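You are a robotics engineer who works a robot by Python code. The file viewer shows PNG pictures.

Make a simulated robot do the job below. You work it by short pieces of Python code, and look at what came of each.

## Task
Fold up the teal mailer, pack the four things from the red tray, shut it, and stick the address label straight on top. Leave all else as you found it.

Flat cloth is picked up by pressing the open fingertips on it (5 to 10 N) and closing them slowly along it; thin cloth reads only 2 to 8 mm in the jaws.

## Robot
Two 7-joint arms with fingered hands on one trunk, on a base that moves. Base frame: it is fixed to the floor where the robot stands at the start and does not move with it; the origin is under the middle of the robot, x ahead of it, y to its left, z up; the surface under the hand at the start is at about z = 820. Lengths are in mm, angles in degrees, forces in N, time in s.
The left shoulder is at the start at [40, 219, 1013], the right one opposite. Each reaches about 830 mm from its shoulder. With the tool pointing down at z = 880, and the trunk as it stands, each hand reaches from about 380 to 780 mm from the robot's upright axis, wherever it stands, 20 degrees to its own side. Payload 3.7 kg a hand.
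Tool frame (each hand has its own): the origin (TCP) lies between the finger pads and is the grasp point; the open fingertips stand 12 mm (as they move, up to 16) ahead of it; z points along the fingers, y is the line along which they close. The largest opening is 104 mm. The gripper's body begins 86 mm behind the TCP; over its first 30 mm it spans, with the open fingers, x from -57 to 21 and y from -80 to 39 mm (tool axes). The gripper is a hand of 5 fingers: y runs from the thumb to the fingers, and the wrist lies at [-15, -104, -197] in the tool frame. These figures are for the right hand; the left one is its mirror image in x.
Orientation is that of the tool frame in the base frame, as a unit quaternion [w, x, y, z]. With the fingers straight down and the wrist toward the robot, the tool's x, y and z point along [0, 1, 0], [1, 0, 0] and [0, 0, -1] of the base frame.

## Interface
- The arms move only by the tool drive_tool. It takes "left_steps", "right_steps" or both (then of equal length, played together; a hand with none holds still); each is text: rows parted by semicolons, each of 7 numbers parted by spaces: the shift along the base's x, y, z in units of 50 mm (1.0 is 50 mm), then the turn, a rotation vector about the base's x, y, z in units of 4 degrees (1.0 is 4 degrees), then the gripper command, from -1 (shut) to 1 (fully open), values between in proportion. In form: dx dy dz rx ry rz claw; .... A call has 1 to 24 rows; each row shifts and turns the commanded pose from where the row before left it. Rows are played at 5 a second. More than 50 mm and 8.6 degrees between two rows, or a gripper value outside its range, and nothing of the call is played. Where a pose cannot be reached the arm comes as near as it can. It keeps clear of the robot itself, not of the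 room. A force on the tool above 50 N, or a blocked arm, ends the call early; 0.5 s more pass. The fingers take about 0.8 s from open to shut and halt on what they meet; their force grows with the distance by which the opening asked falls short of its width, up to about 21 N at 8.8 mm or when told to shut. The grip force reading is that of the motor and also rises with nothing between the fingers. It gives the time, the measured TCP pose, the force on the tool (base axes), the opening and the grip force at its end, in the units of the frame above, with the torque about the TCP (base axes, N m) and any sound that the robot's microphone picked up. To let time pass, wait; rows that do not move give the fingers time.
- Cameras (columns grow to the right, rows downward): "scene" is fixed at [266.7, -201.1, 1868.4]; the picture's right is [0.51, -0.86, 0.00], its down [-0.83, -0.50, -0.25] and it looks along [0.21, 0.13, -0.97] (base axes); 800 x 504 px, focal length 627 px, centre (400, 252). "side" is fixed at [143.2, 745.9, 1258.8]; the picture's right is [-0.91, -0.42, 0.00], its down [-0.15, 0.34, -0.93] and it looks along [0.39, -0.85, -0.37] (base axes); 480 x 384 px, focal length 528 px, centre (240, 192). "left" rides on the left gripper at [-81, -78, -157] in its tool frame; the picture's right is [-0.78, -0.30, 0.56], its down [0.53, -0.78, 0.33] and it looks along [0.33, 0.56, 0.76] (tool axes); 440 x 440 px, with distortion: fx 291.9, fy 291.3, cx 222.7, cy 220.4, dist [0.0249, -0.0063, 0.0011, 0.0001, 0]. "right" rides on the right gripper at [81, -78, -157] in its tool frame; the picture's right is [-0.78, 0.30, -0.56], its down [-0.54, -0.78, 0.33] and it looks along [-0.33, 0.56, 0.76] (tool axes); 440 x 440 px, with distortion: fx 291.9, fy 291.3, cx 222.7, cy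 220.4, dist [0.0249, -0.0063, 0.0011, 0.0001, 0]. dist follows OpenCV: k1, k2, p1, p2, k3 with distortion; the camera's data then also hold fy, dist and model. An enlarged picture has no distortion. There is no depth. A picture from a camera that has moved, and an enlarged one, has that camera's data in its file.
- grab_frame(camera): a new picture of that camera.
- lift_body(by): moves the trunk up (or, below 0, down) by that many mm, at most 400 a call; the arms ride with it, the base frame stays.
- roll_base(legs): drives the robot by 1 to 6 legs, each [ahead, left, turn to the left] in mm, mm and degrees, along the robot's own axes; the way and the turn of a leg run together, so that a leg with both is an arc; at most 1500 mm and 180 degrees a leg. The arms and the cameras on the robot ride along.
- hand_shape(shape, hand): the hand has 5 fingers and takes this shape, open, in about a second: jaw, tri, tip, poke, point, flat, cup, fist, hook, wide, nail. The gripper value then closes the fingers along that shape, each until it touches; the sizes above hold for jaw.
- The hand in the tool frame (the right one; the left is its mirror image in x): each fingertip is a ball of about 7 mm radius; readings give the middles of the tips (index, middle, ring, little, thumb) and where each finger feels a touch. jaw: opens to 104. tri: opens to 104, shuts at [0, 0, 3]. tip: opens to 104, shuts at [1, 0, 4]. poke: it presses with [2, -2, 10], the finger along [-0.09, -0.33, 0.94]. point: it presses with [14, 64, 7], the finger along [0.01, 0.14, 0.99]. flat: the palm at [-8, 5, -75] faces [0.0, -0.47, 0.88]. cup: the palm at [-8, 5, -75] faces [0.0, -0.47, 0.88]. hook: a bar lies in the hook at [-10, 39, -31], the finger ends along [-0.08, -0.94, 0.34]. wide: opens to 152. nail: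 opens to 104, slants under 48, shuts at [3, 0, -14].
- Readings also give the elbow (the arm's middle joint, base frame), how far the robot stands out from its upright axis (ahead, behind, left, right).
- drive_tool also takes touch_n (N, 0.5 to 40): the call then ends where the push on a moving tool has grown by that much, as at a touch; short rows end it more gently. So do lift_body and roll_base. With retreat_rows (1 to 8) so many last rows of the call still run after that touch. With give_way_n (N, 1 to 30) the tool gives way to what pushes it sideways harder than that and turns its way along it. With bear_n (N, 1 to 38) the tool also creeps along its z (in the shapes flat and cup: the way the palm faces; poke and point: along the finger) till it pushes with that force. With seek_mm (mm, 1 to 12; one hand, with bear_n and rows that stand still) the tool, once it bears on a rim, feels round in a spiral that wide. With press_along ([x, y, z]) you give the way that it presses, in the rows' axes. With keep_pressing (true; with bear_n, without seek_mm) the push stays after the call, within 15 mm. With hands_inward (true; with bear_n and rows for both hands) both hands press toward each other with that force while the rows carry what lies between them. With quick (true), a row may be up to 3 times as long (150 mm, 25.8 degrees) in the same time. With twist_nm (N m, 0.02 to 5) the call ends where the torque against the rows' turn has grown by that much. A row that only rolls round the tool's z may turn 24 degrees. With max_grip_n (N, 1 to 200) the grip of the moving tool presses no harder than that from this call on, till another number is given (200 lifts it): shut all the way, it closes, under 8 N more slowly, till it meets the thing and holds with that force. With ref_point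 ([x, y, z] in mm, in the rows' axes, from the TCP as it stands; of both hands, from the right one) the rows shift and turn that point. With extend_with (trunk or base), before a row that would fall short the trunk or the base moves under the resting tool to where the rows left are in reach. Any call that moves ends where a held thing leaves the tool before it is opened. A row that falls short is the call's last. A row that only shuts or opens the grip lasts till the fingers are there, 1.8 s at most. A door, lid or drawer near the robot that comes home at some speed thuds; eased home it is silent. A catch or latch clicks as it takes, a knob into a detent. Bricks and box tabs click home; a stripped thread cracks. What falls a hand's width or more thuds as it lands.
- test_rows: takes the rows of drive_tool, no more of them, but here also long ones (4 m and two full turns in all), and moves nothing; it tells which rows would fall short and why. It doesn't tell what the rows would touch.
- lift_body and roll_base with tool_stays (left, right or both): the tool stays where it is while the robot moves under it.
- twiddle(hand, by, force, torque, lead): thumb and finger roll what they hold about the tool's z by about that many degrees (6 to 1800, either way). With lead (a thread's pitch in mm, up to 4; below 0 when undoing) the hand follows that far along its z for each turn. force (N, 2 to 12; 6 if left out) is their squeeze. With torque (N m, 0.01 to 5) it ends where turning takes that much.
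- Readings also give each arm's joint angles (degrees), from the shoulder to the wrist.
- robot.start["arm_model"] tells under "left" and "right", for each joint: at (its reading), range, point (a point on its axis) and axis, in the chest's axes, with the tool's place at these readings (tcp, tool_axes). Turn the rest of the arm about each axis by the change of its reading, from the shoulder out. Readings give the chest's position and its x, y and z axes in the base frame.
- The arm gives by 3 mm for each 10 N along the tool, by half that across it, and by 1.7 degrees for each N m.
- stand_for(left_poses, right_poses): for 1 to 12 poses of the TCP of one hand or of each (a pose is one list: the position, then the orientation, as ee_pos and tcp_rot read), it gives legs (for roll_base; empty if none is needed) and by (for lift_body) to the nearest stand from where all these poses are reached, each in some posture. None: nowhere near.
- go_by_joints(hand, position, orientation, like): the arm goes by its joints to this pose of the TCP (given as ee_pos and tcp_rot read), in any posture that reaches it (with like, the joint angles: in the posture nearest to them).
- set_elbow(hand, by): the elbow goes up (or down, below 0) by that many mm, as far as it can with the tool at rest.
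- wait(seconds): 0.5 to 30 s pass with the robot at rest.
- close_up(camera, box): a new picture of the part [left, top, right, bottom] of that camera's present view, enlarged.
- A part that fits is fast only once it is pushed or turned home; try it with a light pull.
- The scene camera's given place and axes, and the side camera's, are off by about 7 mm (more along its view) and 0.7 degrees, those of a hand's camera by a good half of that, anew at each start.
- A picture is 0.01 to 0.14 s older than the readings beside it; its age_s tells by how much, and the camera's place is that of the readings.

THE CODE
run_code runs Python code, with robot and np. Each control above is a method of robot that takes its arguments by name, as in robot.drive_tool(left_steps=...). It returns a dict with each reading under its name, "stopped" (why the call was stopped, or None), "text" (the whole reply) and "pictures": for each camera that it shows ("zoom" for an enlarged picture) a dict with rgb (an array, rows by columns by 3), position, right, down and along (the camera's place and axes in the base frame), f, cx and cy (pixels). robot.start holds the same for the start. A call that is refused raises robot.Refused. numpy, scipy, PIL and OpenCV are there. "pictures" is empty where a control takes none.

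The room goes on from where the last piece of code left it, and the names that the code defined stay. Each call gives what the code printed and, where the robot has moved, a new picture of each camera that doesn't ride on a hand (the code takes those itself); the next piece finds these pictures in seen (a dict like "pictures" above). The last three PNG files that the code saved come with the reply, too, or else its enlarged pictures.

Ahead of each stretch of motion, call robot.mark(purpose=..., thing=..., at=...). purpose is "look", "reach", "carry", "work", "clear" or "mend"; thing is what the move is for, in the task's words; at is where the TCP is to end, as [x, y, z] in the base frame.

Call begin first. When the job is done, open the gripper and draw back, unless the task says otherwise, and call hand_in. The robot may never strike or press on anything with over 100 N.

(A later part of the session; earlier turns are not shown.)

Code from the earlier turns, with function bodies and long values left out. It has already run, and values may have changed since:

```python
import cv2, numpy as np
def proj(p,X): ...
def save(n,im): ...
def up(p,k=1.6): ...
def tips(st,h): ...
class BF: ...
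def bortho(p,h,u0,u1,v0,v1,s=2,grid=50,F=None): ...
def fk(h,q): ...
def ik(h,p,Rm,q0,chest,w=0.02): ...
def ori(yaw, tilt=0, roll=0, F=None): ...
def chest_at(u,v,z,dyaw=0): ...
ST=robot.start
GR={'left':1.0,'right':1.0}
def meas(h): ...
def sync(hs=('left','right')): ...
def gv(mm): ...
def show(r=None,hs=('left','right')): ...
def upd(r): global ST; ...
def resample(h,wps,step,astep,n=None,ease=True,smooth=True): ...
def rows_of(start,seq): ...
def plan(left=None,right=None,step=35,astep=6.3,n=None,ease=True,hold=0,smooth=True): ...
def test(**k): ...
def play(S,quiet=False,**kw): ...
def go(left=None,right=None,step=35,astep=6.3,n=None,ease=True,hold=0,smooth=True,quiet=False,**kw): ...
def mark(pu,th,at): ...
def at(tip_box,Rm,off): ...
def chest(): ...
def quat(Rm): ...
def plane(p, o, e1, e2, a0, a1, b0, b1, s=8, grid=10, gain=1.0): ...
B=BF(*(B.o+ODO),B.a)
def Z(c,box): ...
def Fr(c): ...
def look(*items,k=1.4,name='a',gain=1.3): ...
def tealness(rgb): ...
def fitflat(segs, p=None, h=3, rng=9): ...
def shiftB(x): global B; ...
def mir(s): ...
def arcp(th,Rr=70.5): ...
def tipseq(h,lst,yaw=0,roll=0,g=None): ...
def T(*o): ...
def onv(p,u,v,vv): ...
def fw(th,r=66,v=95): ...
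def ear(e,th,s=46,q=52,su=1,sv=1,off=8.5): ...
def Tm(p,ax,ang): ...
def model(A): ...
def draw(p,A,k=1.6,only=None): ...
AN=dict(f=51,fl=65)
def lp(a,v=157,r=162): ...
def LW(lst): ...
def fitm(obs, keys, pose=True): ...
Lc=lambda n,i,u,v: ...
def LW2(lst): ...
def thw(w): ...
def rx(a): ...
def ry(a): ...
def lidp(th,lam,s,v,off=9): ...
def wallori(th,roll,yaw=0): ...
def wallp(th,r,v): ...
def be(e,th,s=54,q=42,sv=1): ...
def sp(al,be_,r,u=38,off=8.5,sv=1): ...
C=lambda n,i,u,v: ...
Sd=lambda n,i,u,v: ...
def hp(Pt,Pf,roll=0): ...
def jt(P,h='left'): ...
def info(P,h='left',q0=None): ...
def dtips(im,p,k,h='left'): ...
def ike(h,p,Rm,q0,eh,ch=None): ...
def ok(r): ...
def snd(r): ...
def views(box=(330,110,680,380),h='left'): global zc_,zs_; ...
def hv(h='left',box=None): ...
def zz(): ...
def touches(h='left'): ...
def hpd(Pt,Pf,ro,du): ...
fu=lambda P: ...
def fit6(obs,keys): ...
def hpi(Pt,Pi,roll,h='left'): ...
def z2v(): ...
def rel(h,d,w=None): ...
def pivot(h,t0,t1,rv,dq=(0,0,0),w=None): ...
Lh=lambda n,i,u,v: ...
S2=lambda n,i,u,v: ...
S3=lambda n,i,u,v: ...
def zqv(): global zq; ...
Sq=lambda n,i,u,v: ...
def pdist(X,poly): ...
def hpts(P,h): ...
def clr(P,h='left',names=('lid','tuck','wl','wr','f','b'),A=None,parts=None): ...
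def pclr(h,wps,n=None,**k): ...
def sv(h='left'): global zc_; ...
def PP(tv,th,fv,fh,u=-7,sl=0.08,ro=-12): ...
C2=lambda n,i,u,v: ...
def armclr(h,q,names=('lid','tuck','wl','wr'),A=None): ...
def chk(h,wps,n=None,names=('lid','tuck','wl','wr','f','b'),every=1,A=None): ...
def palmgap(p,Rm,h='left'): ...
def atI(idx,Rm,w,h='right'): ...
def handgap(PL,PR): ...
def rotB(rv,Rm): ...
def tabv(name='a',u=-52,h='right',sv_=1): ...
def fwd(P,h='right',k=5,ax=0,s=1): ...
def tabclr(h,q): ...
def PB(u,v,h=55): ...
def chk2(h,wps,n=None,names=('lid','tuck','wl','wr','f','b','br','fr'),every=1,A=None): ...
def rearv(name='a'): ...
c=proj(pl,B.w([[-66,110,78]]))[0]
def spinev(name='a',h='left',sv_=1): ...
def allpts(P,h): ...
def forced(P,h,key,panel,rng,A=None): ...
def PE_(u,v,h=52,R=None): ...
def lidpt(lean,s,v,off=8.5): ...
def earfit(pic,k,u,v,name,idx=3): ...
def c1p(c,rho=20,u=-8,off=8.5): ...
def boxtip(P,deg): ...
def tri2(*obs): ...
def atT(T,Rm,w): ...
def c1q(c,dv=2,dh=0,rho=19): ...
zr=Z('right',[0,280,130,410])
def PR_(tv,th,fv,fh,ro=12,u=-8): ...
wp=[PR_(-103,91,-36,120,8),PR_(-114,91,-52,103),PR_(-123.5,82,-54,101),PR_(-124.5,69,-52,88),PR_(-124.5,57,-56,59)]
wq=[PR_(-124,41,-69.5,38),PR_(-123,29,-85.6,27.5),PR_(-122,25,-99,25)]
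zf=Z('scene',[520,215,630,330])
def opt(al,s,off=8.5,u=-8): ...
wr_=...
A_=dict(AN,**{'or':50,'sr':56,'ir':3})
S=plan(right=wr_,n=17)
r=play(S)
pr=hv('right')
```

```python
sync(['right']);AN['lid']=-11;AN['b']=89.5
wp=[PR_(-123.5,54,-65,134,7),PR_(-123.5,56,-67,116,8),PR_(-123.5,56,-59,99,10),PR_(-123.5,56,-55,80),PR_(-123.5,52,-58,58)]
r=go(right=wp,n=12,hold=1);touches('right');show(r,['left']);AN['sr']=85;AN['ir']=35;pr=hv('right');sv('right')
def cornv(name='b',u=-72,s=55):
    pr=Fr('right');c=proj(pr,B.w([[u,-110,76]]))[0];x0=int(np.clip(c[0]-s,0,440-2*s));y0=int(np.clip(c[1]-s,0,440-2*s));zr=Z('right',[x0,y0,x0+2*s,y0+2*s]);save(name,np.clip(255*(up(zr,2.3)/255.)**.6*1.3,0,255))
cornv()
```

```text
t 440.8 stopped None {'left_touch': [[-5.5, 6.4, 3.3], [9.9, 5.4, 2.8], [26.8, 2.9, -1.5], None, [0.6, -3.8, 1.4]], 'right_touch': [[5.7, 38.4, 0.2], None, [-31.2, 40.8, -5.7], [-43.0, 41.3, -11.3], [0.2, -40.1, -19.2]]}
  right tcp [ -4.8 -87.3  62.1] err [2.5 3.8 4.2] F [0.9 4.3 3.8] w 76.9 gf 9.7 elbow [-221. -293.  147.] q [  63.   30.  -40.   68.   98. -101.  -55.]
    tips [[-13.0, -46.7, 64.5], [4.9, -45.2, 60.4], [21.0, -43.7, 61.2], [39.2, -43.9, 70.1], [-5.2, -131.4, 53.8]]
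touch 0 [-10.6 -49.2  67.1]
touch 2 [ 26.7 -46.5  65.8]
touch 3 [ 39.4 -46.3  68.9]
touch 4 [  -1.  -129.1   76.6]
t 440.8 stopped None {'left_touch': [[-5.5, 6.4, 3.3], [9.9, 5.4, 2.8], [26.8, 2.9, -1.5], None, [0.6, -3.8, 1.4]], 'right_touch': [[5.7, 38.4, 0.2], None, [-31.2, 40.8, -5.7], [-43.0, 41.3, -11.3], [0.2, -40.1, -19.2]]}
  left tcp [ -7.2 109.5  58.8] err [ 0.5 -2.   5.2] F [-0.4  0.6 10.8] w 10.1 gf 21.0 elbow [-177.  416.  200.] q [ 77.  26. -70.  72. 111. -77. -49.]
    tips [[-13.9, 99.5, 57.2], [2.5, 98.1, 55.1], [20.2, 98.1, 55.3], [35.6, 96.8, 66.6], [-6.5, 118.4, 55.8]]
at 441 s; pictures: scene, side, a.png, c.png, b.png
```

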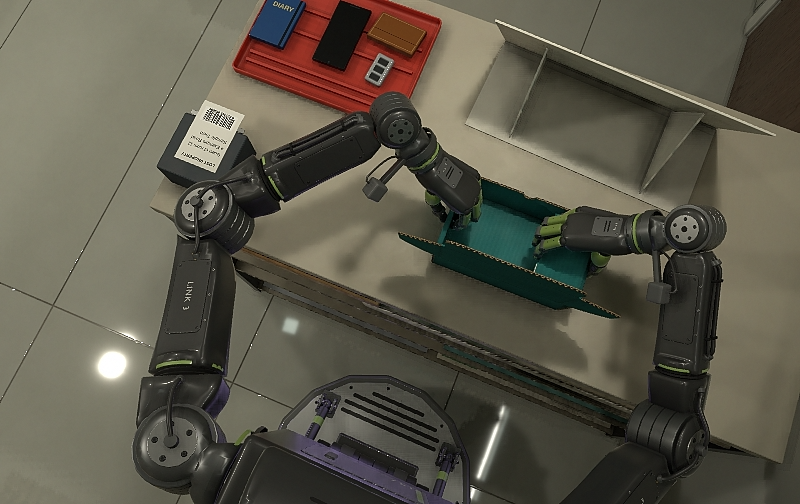

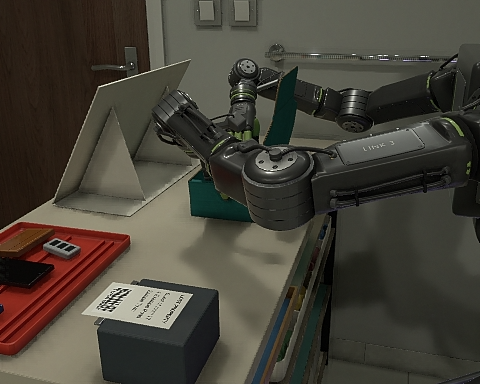

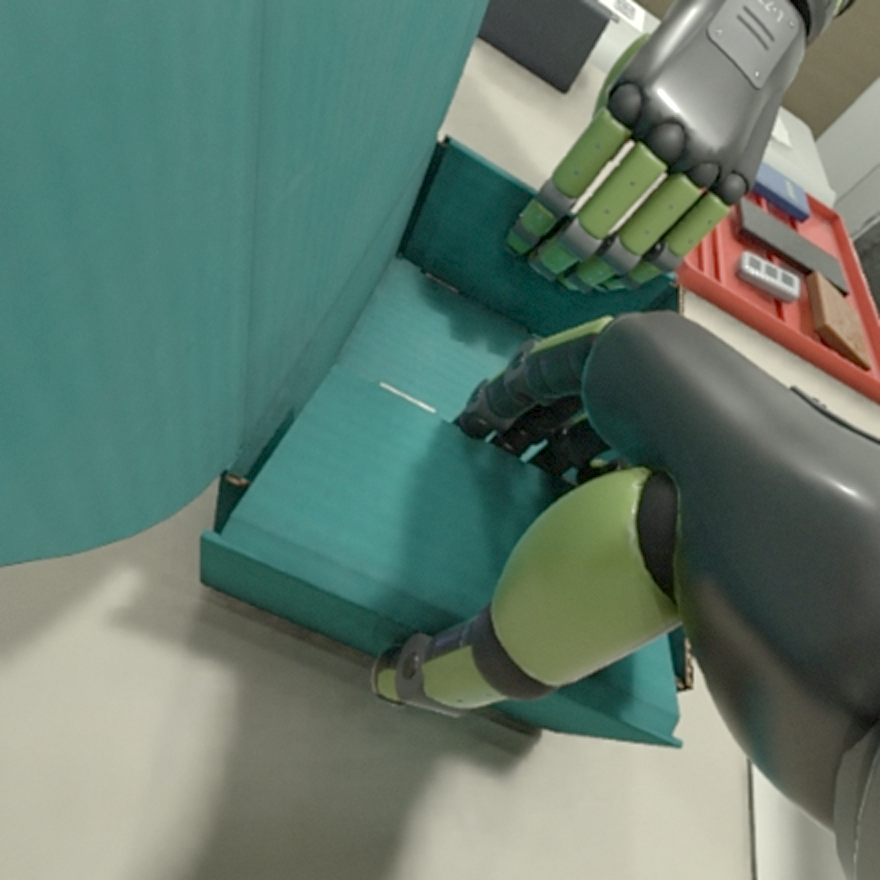

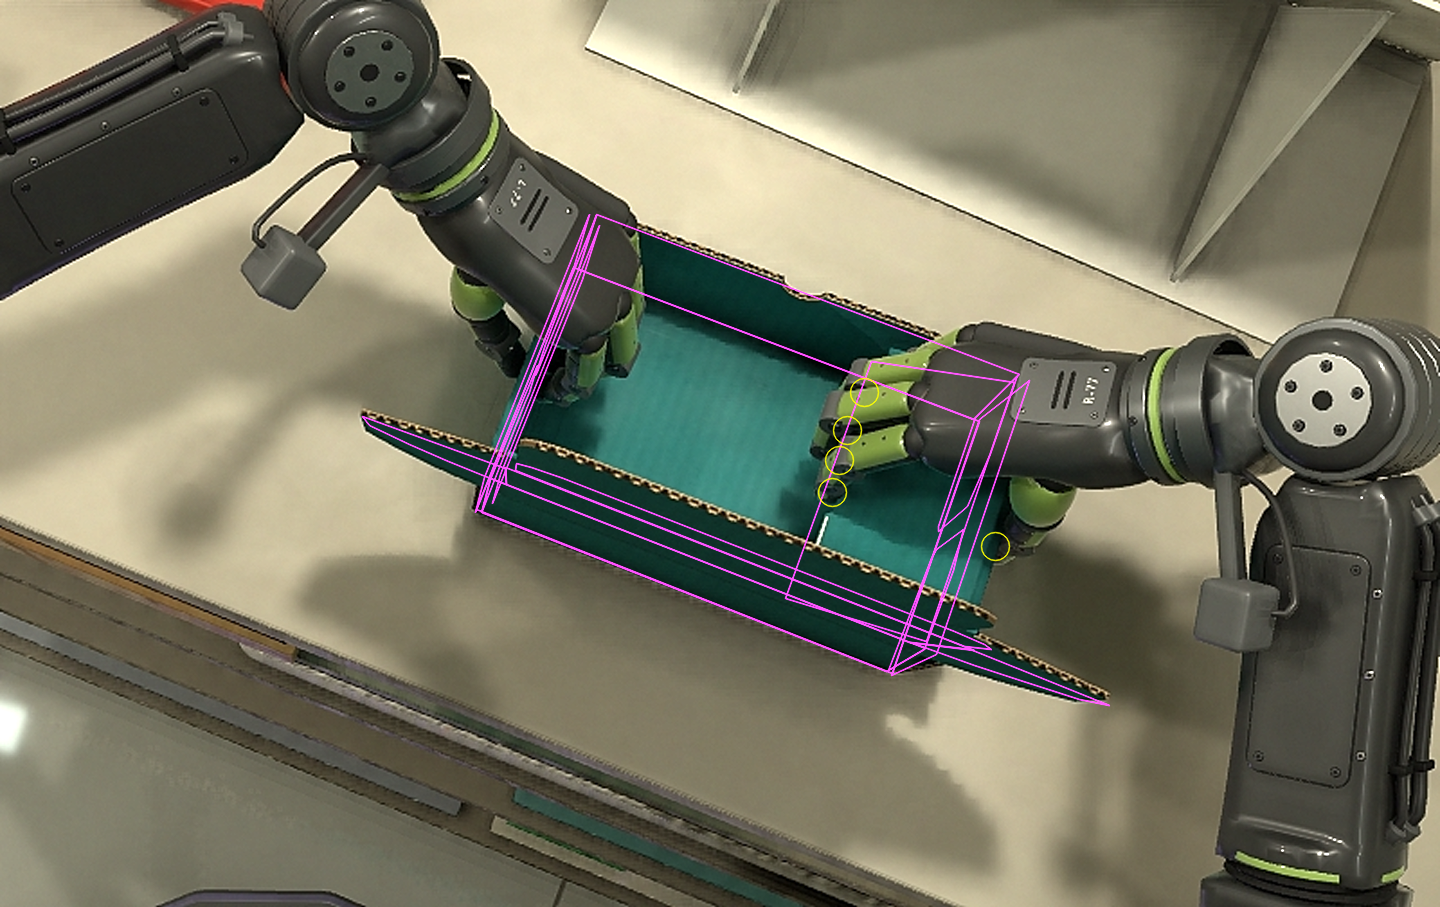

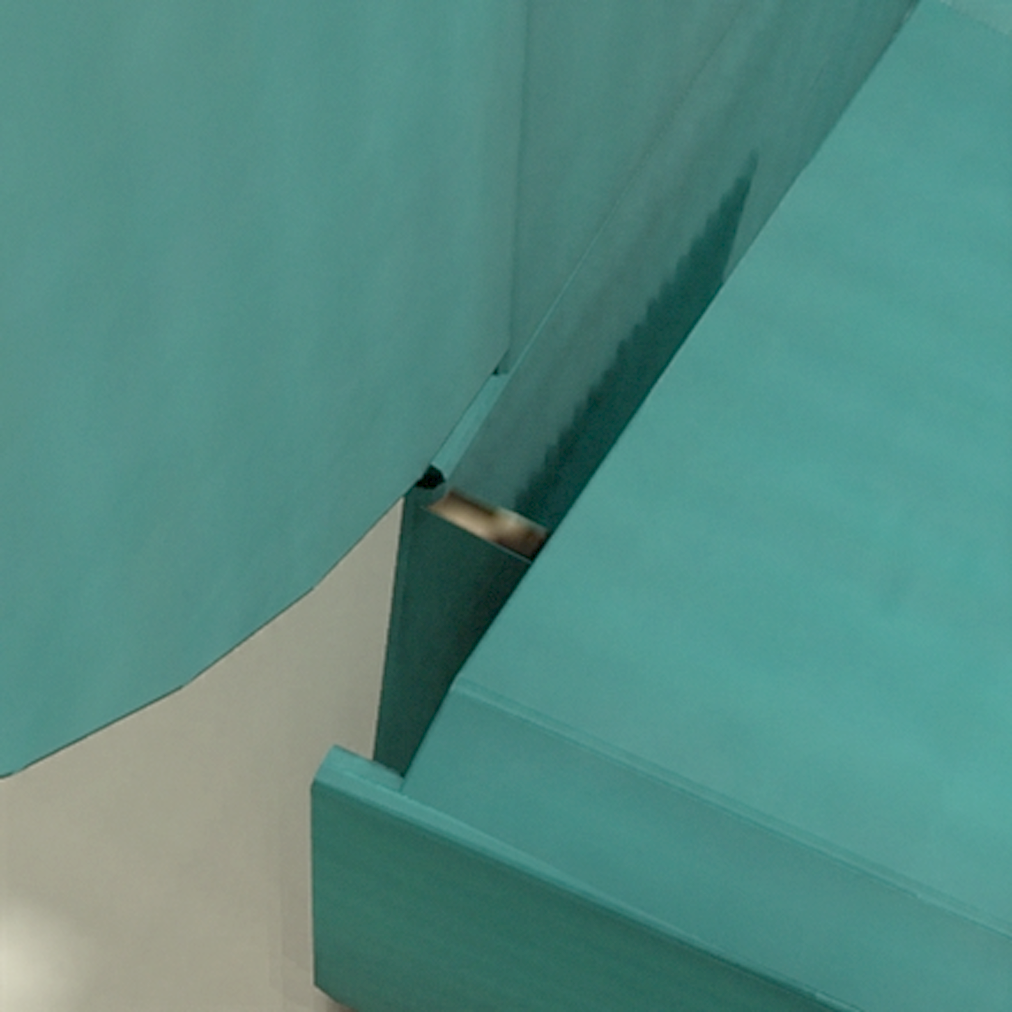

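```python
def PT(tv,th,tilt,w,ro=10,u=-8): return atT((u,tv,th),ori(90,tilt,ro),w)
ws=[PT(-131,57,14,84),PT(-129,62,38,86),PT(-125,66,56,70,8),PT(-122.5,68,53,46,8)]
print([jt(P,'right')[0].round(0).tolist() for P in ws])
chk2('right',ws,names=('wr',),every=3)
r=go(right=ws,n=12,hold=1,max_grip_n=200);touches('right');AN.update({'or':89,'sr':52,'ir':3});pr=hv('right');sv('right');cornv()
```

```text
[[-10.0, -36.0, 81.0], [-3.0, -50.0, 123.0], [-4.0, -77.0, 135.0], [-7.0, -86.0, 116.0]]
0 [ -6. -87.  64.] [(28, 'cam', 'wr'), (48, 'thumb', 'table')] ((42, 'wr'), [-199, -348, 143]) (106, [68, -270, 236]) [61, 30, -38, 69, 99, -99, -54] e0
3 [ -4. -85.  81.] [(35, 'cam', 'wr'), (53, 'thumb', 'table')] ((63, 'wr'), [-214, -357, 126]) (95, [60, -306, 219]) [57, 32, -31, 69, 106, -95, -57] e0
6 [ -2. -92.  95.] [(55, 'thumb', 'table'), (60, 'cam', 'wr')] ((86, 'wr'), [-231, -358, 101]) (74, [52, -347, 178]) [50, 32, -22, 66, 116, -93, -62] e0
9 [  -3. -102.  102.] [(59, 'thumb', 'table'), (59, 'thumb', 'wr')] ((103, 'wr'), [-246, -353, 77]) (49, [42, -374, 131]) [44, 30, -15, 63, 124, -92, -68] e0
11 [  -4. -107.   93.] [(58, 'thumb', 'wr'), (61, 'thumb', 'table')] ((107, 'wr'), [-248, -355, 77]) (47, [40, -377, 126]) [44, 31, -15, 63, 124, -93, -69] e0
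t 443.9 stopped None {'left_touch': [[-4.9, 6.2, 2.1], [10.1, 3.9, 2.1], [26.2, 3.2, -0.2], None, [1.3, -4.6, 1.8]], 'right_touch': [[6.1, 38.7, 0.3], [-10.3, 38.6, -1.4], [-28.3, 43.3, -0.9], [-42.9, 40.7, -7.1], [0.2, -51.0, 4.7]]}
  right tcp [  -2.4 -110.7   94.4] err [ 2.  -4.1  1.1] F [ 0.1 -5.5 -0.5] w 81.6 gf 21.8 elbow [-271. -301.   78.] q [ 44.  30. -14.  62. 123. -94. -69.]
    tips [[-5.6, -83.2, 125.2], [12.6, -82.2, 123.2], [29.2, -80.1, 128.2], [44.8, -94.2, 128.9], [-9.2, -141.3, 49.2]]
touch 0 [ -4.3 -86.9 125.5]
touch 1 [ 12.1 -88.3 124.2]
touch 2 [ 30.4 -85.1 125.2]
touch 3 [ 45.1 -91.6 124.9]
touch 4 [  -8.5 -137.9   51.5]
at 444 s; pictures: scene, side, a.png, c.png, b.png
```

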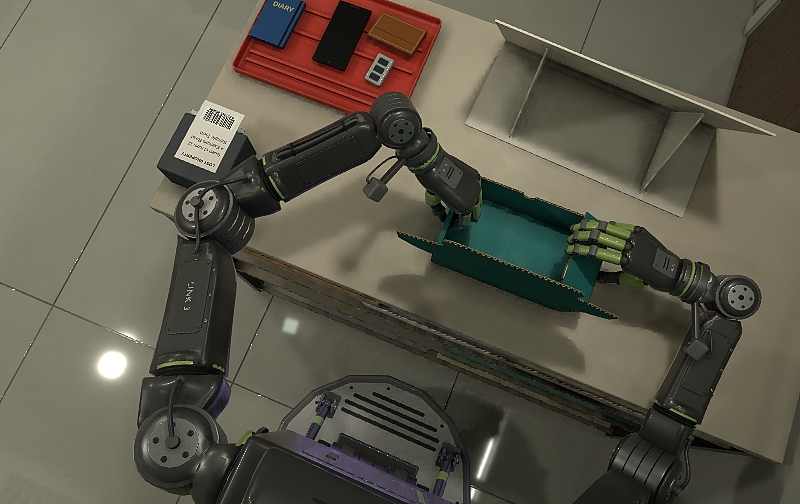

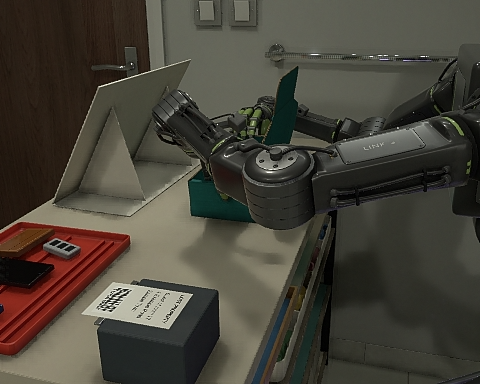

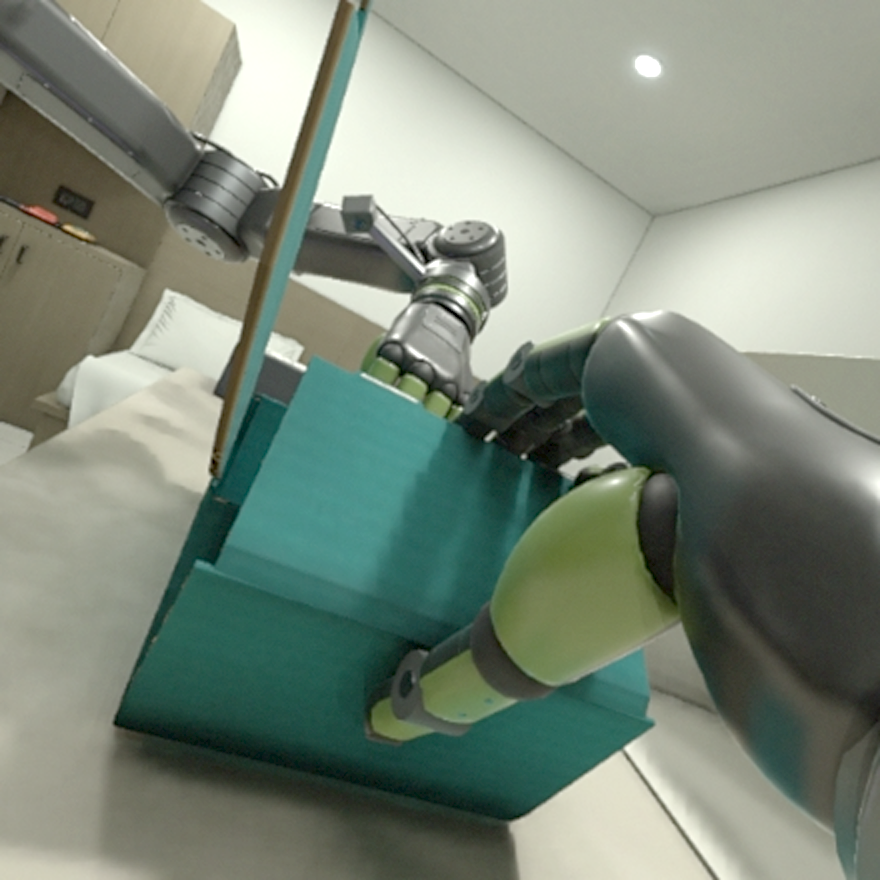

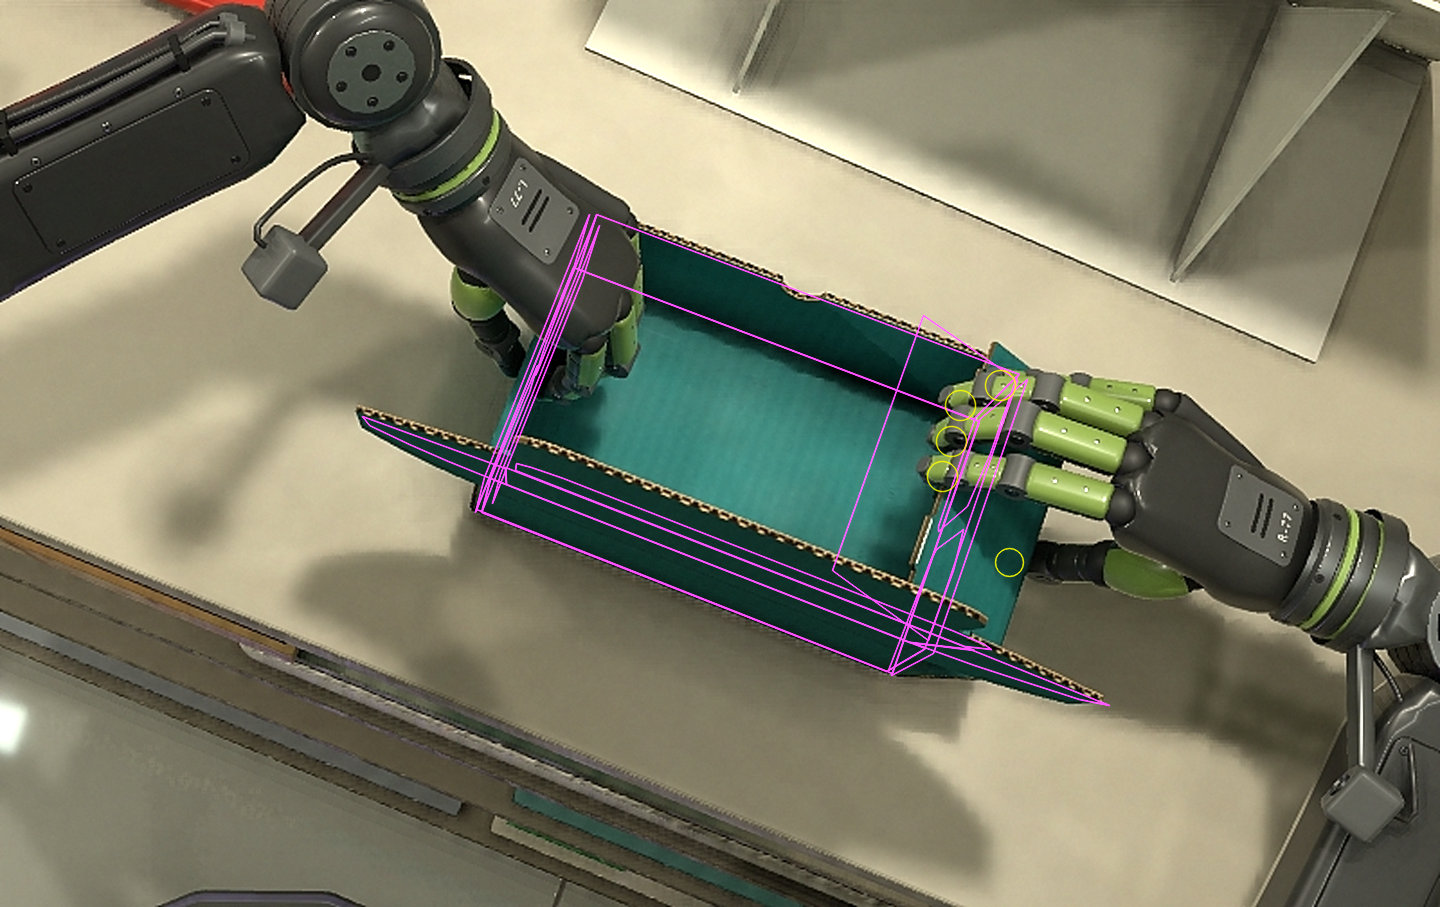

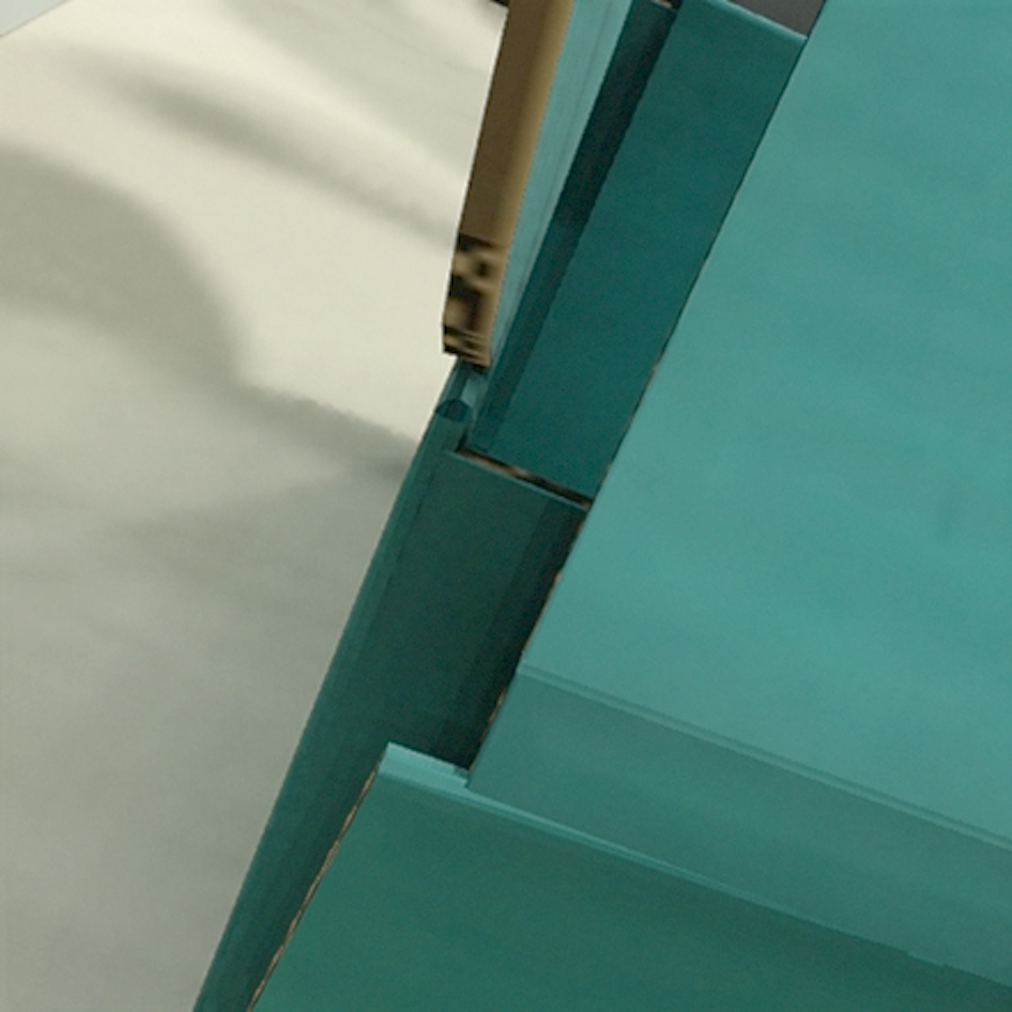

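```python
import inspect
sv('right')
hv('right')
ps=Z('side',[60,60,420,348]);save('b',up(ps,2))
print(B.l(np.array(tips(ST,'right'))).round(0))
```

```text
[[  -6.  -83.  125.]
 [  13.  -82.  123.]
 [  29.  -80.  128.]
 [  45.  -94.  129.]
 [  -9. -141.   49.]]
at 444 s; pictures: c.png, a.png, b.png
```

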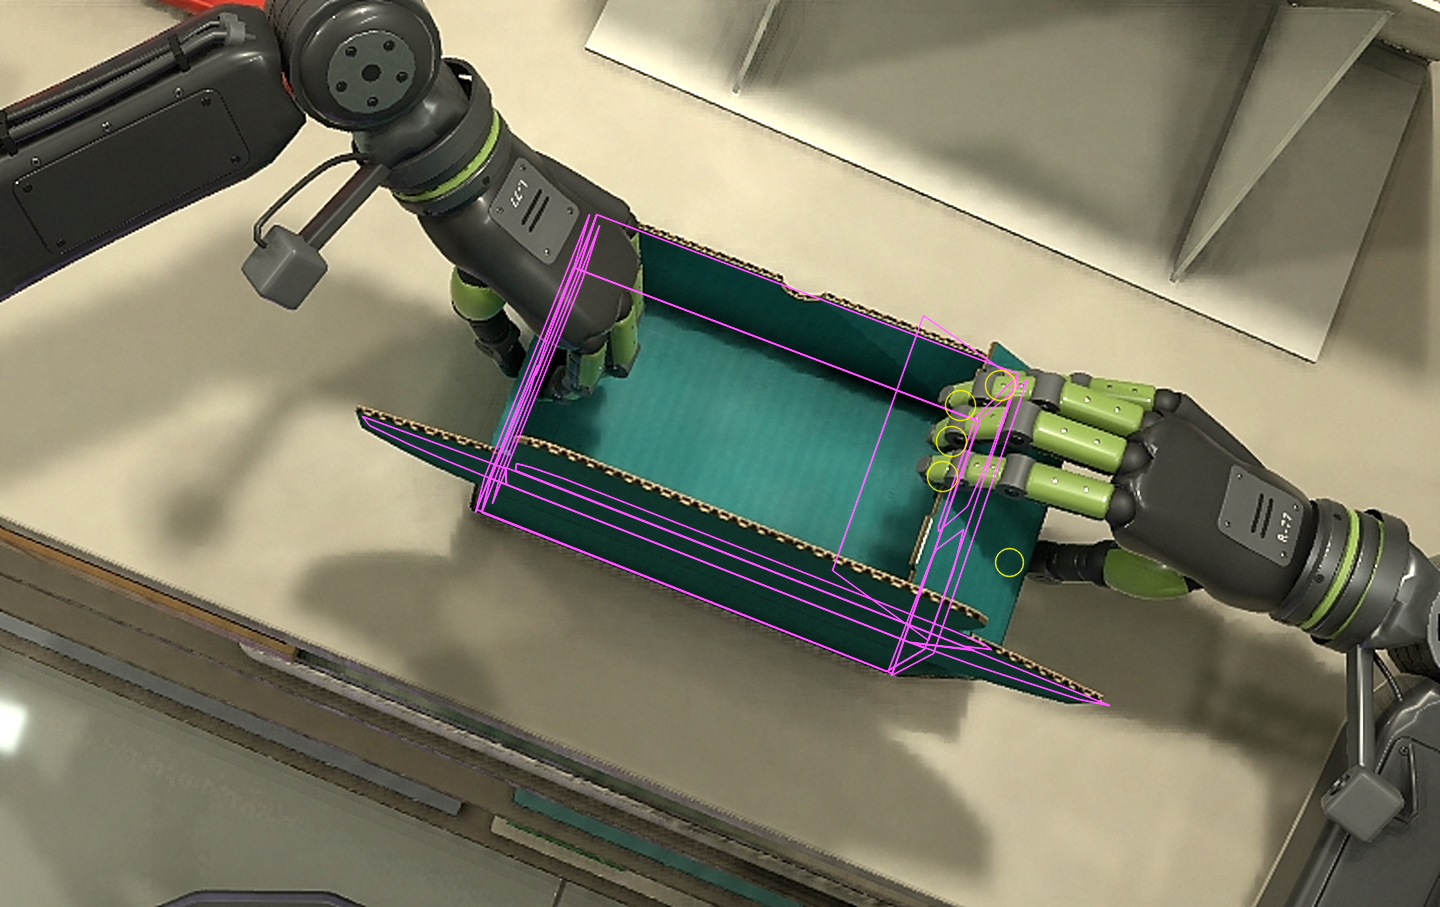

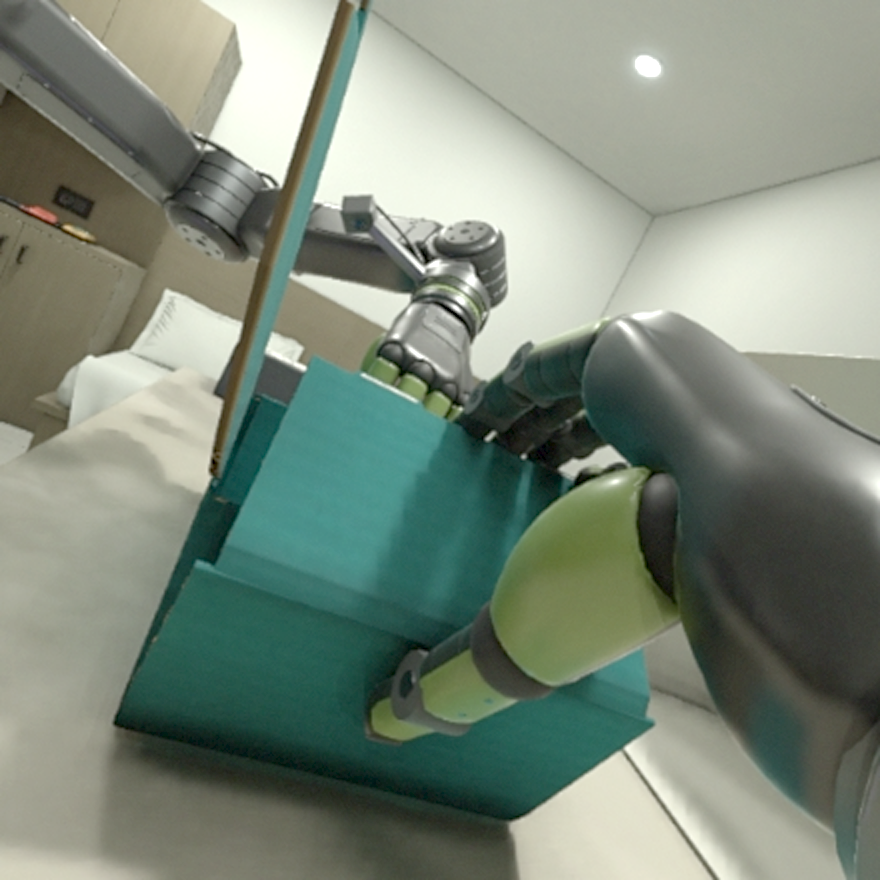

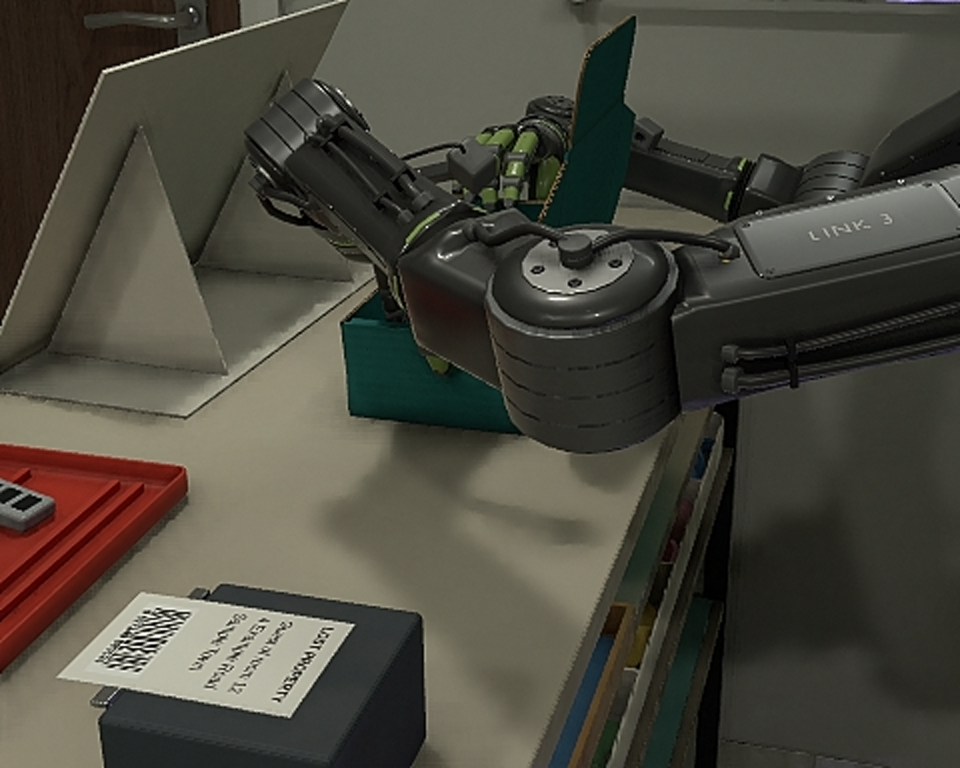

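```python
show()
w1=[PT(-141,57,63,104,8),PT(-122.5,60,62,104,8)]
for P in w1: print(jt(P,'right').round(0).tolist())
chk2('right',w1,names=('lid','tuck','wr','f','b'),every=1)
```

```text
t 443.9 stopped None {'left_touch': [[-4.9, 6.2, 2.1], [10.1, 3.9, 2.1], [26.2, 3.2, -0.2], None, [1.3, -4.6, 1.8]], 'right_touch': [[6.1, 38.7, 0.3], [-10.3, 38.6, -1.4], [-28.3, 43.3, -0.9], [-42.9, 40.7, -7.1], [0.2, -51.0, 4.7]]}
  left tcp [ -7.3 109.6  58.6] err [ 0.4 -1.9  5. ] F [-2.5  3.7 11.7] w 10.2 gf 20.8 elbow [-181.  417.  201.] q [ 77.  26. -70.  72. 111. -77. -49.]
    tips [[-12.9, 99.5, 56.6], [2.4, 98.2, 54.8], [18.5, 98.4, 55.7], [35.5, 96.8, 66.4], [-6.5, 118.6, 55.6]]
  right tcp [  -2.4 -110.7   94.4] err [ 2.  -4.1  1.1] F [ 0.1 -5.5 -0.5] w 81.6 gf 21.8 elbow [-271. -301.   78.] q [ 44.  30. -14.  62. 123. -94. -69.]
    tips [[-5.6, -83.2, 125.2], [12.6, -82.2, 123.2], [29.2, -80.1, 128.2], [44.8, -94.2, 128.9], [-9.2, -141.3, 49.2]]
[[0.0, -88.0, 158.0], [17.0, -88.0, 155.0], [34.0, -91.0, 156.0], [50.0, -105.0, 160.0], [-8.0, -143.0, 53.0], [13.0, -341.0, 101.0], [-81.0, -294.0, 120.0]]
[[0.0, -68.0, 160.0], [17.0, -68.0, 157.0], [34.0, -71.0, 158.0], [50.0, -85.0, 162.0], [-8.0, -124.0, 57.0], [14.0, -322.0, 108.0], [-81.0, -274.0, 125.0]]
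0 [  -2. -114.   97.] [(52, 'fing', 'f'), (58, 'thumb', 'table')] ((112, 'wr'), [-247, -352, 75]) (44, [41, -386, 120]) [43, 30, -13, 61, 125, -94, -70] e0
1 [  -1. -118.  102.] [(53, 'thumb', 'table'), (63, 'fing', 'f')] ((116, 'wr'), [-248, -350, 72]) (40, [41, -391, 111]) [43, 29, -11, 59, 127, -95, -70] e0
2 [  -1. -118.  106.] [(47, 'thumb', 'table'), (54, 'wrist', 'table')] ((118, 'wr'), [-249, -346, 68]) (34, [39, -392, 102]) [42, 28, -10, 59, 129, -95, -71] e0
3 [ -1. -99. 109.] [(49, 'thumb', 'table'), (57, 'thumb', 'b')] ((104, 'wr'), [-250, -341, 64]) (33, [39, -372, 108]) [41, 27, -11, 62, 128, -92, -69] e0
at 444 s; pictures: none, as the robot has not moved
```

```python
robot.mark(purpose='mend',thing='right side flap of the teal mailer',at=w1[-1][0].tolist())
r=go(right=w1,n=9)
touches('right')
sv('right');hv('right')
pl=Fr('left');save('b',np.clip(255*(up(pl,2)/255.)**.6*1.2,0,255))
```

```text
t 446.2 stopped None {'left_touch': [[-4.4, 5.7, 1.9], [9.8, 4.3, 1.6], [26.3, 3.0, 0.3], None, [1.3, -3.6, 2.0]], 'right_touch': [None, None, None, None, [0.5, -57.2, 6.8]]}
  right tcp [   1.6 -100.4  111. ] err [ 2.7 -1.5  1.7] F [ 0.1 -0.9 -0.6] w 98.0 gf 0.1 elbow [-273. -288.   66.] q [ 42.  28. -12.  62. 129. -92. -70.]
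    tips [[2.7, -71.3, 161.4], [20.1, -69.4, 158.9], [35.4, -72.7, 159.4], [52.2, -90.1, 164.8], [-5.4, -128.2, 57.6]]
touch 4 [  -6.2 -121.2   57.8]
at 446 s; pictures: scene, side, c.png, a.png, b.png
```

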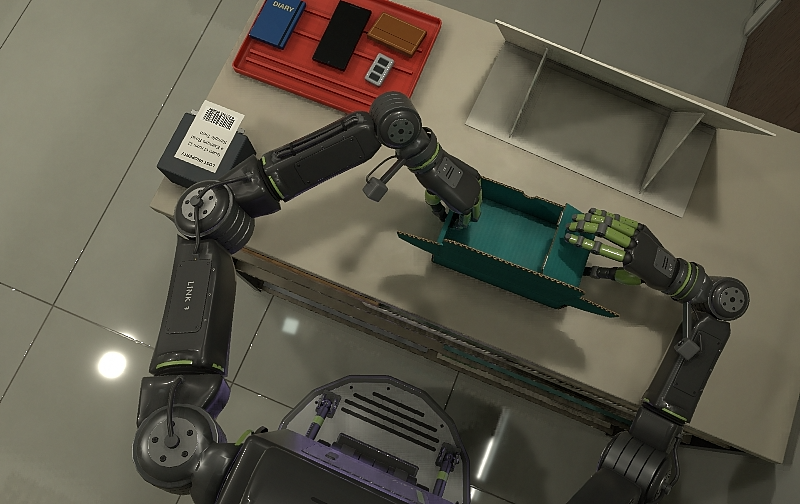

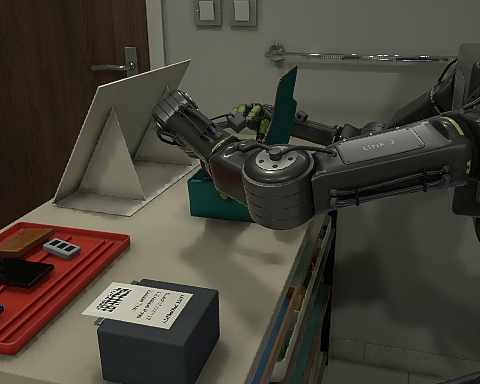

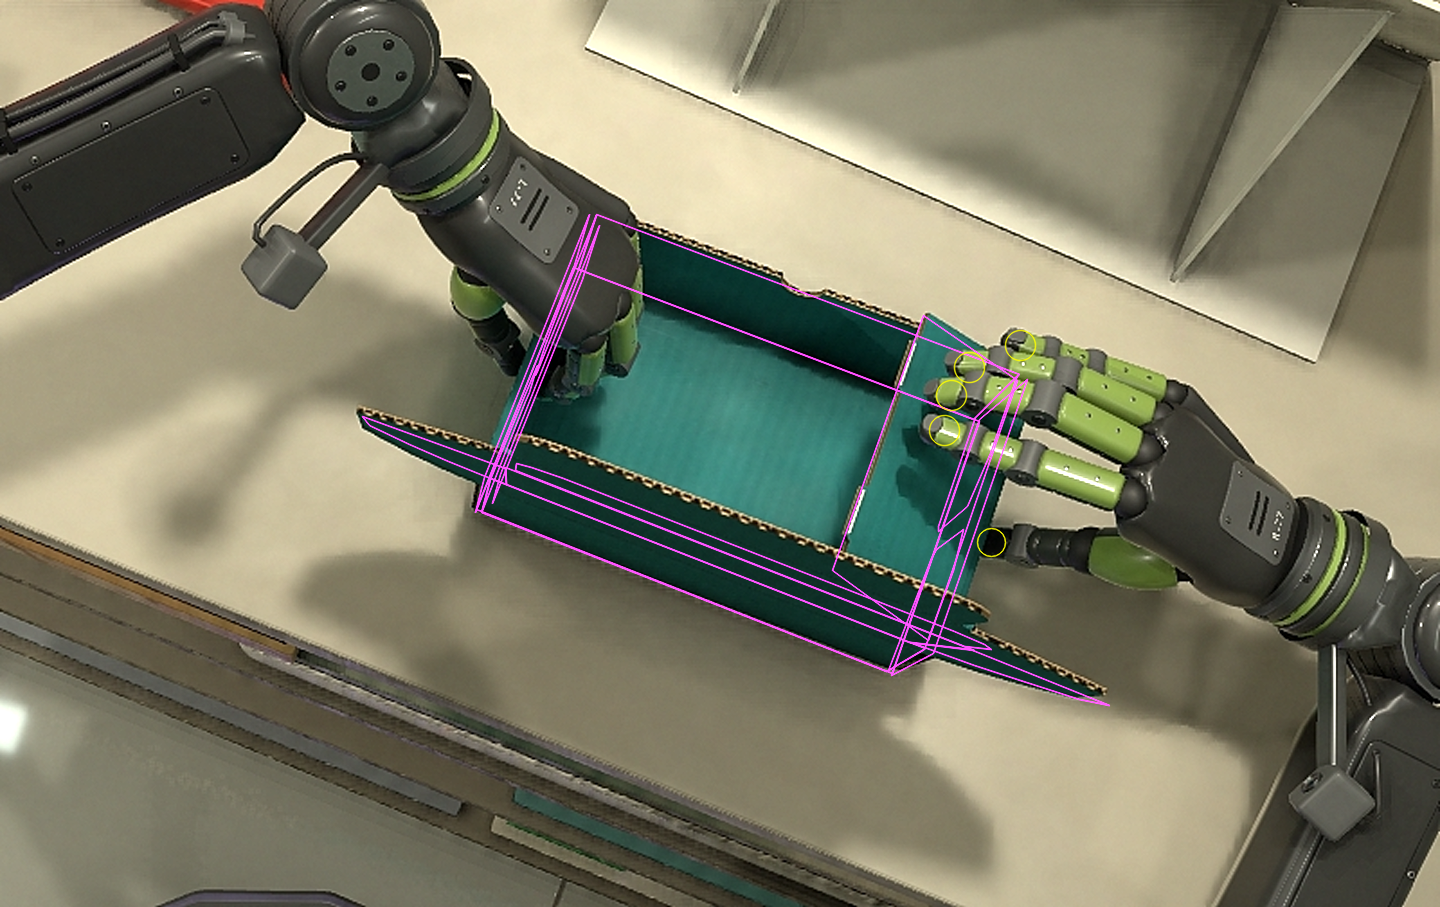

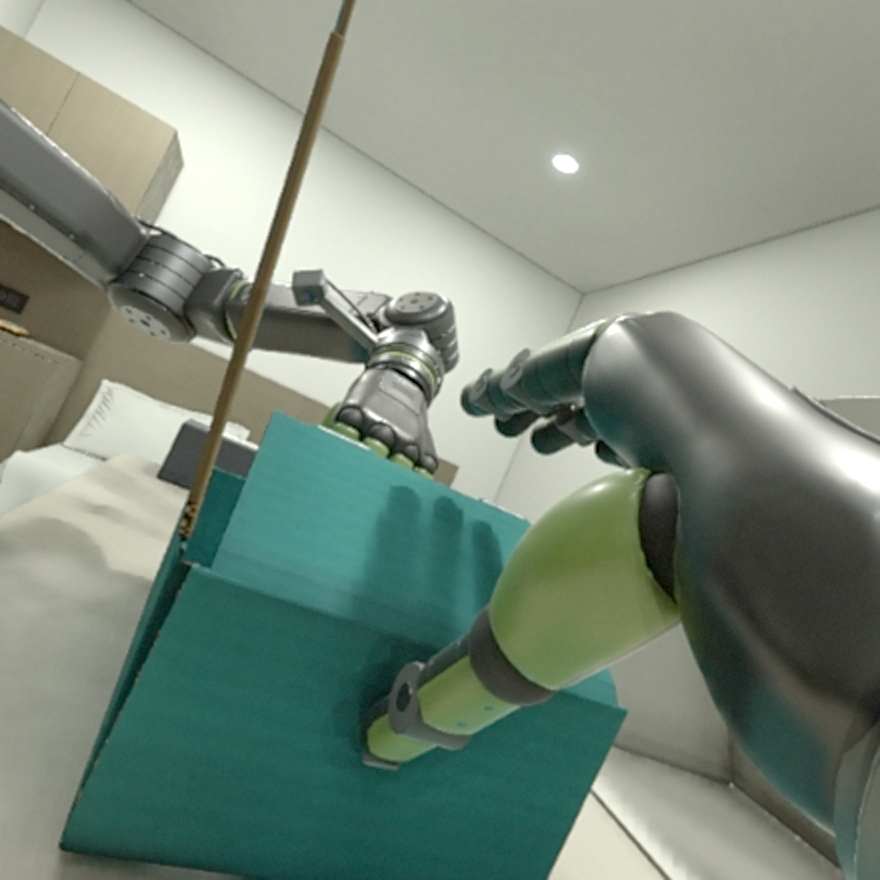

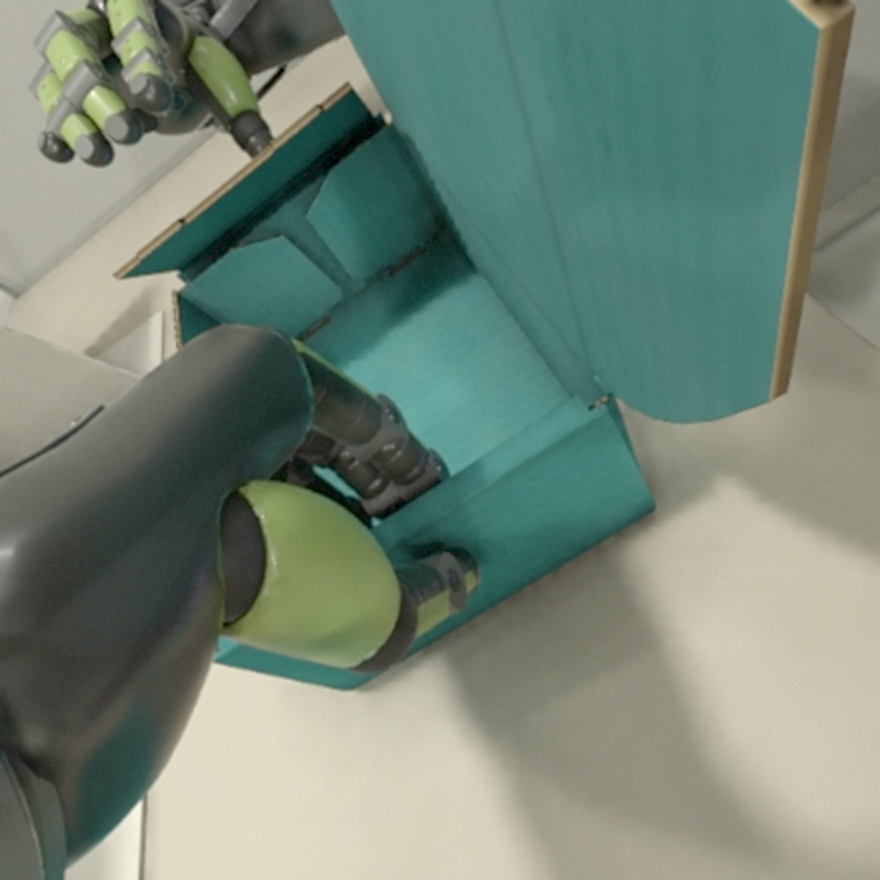

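```python
zl=Z('left',[45,30,245,230]);im=np.clip(255*(up(zl,2.4)/255.)**.6*1.2,0,255).astype(np.uint8);save('a',im)
AN['or']=84
im2=draw(zl,AN,2.4,only=['fr','br','or','ir','base','f','b']);save('b',np.clip(255*(im2/255.)**.6*1.2,0,255))
print(im.shape)
```

```text
(1056, 1056, 3)
at 446 s; pictures: a.png, b.png
```

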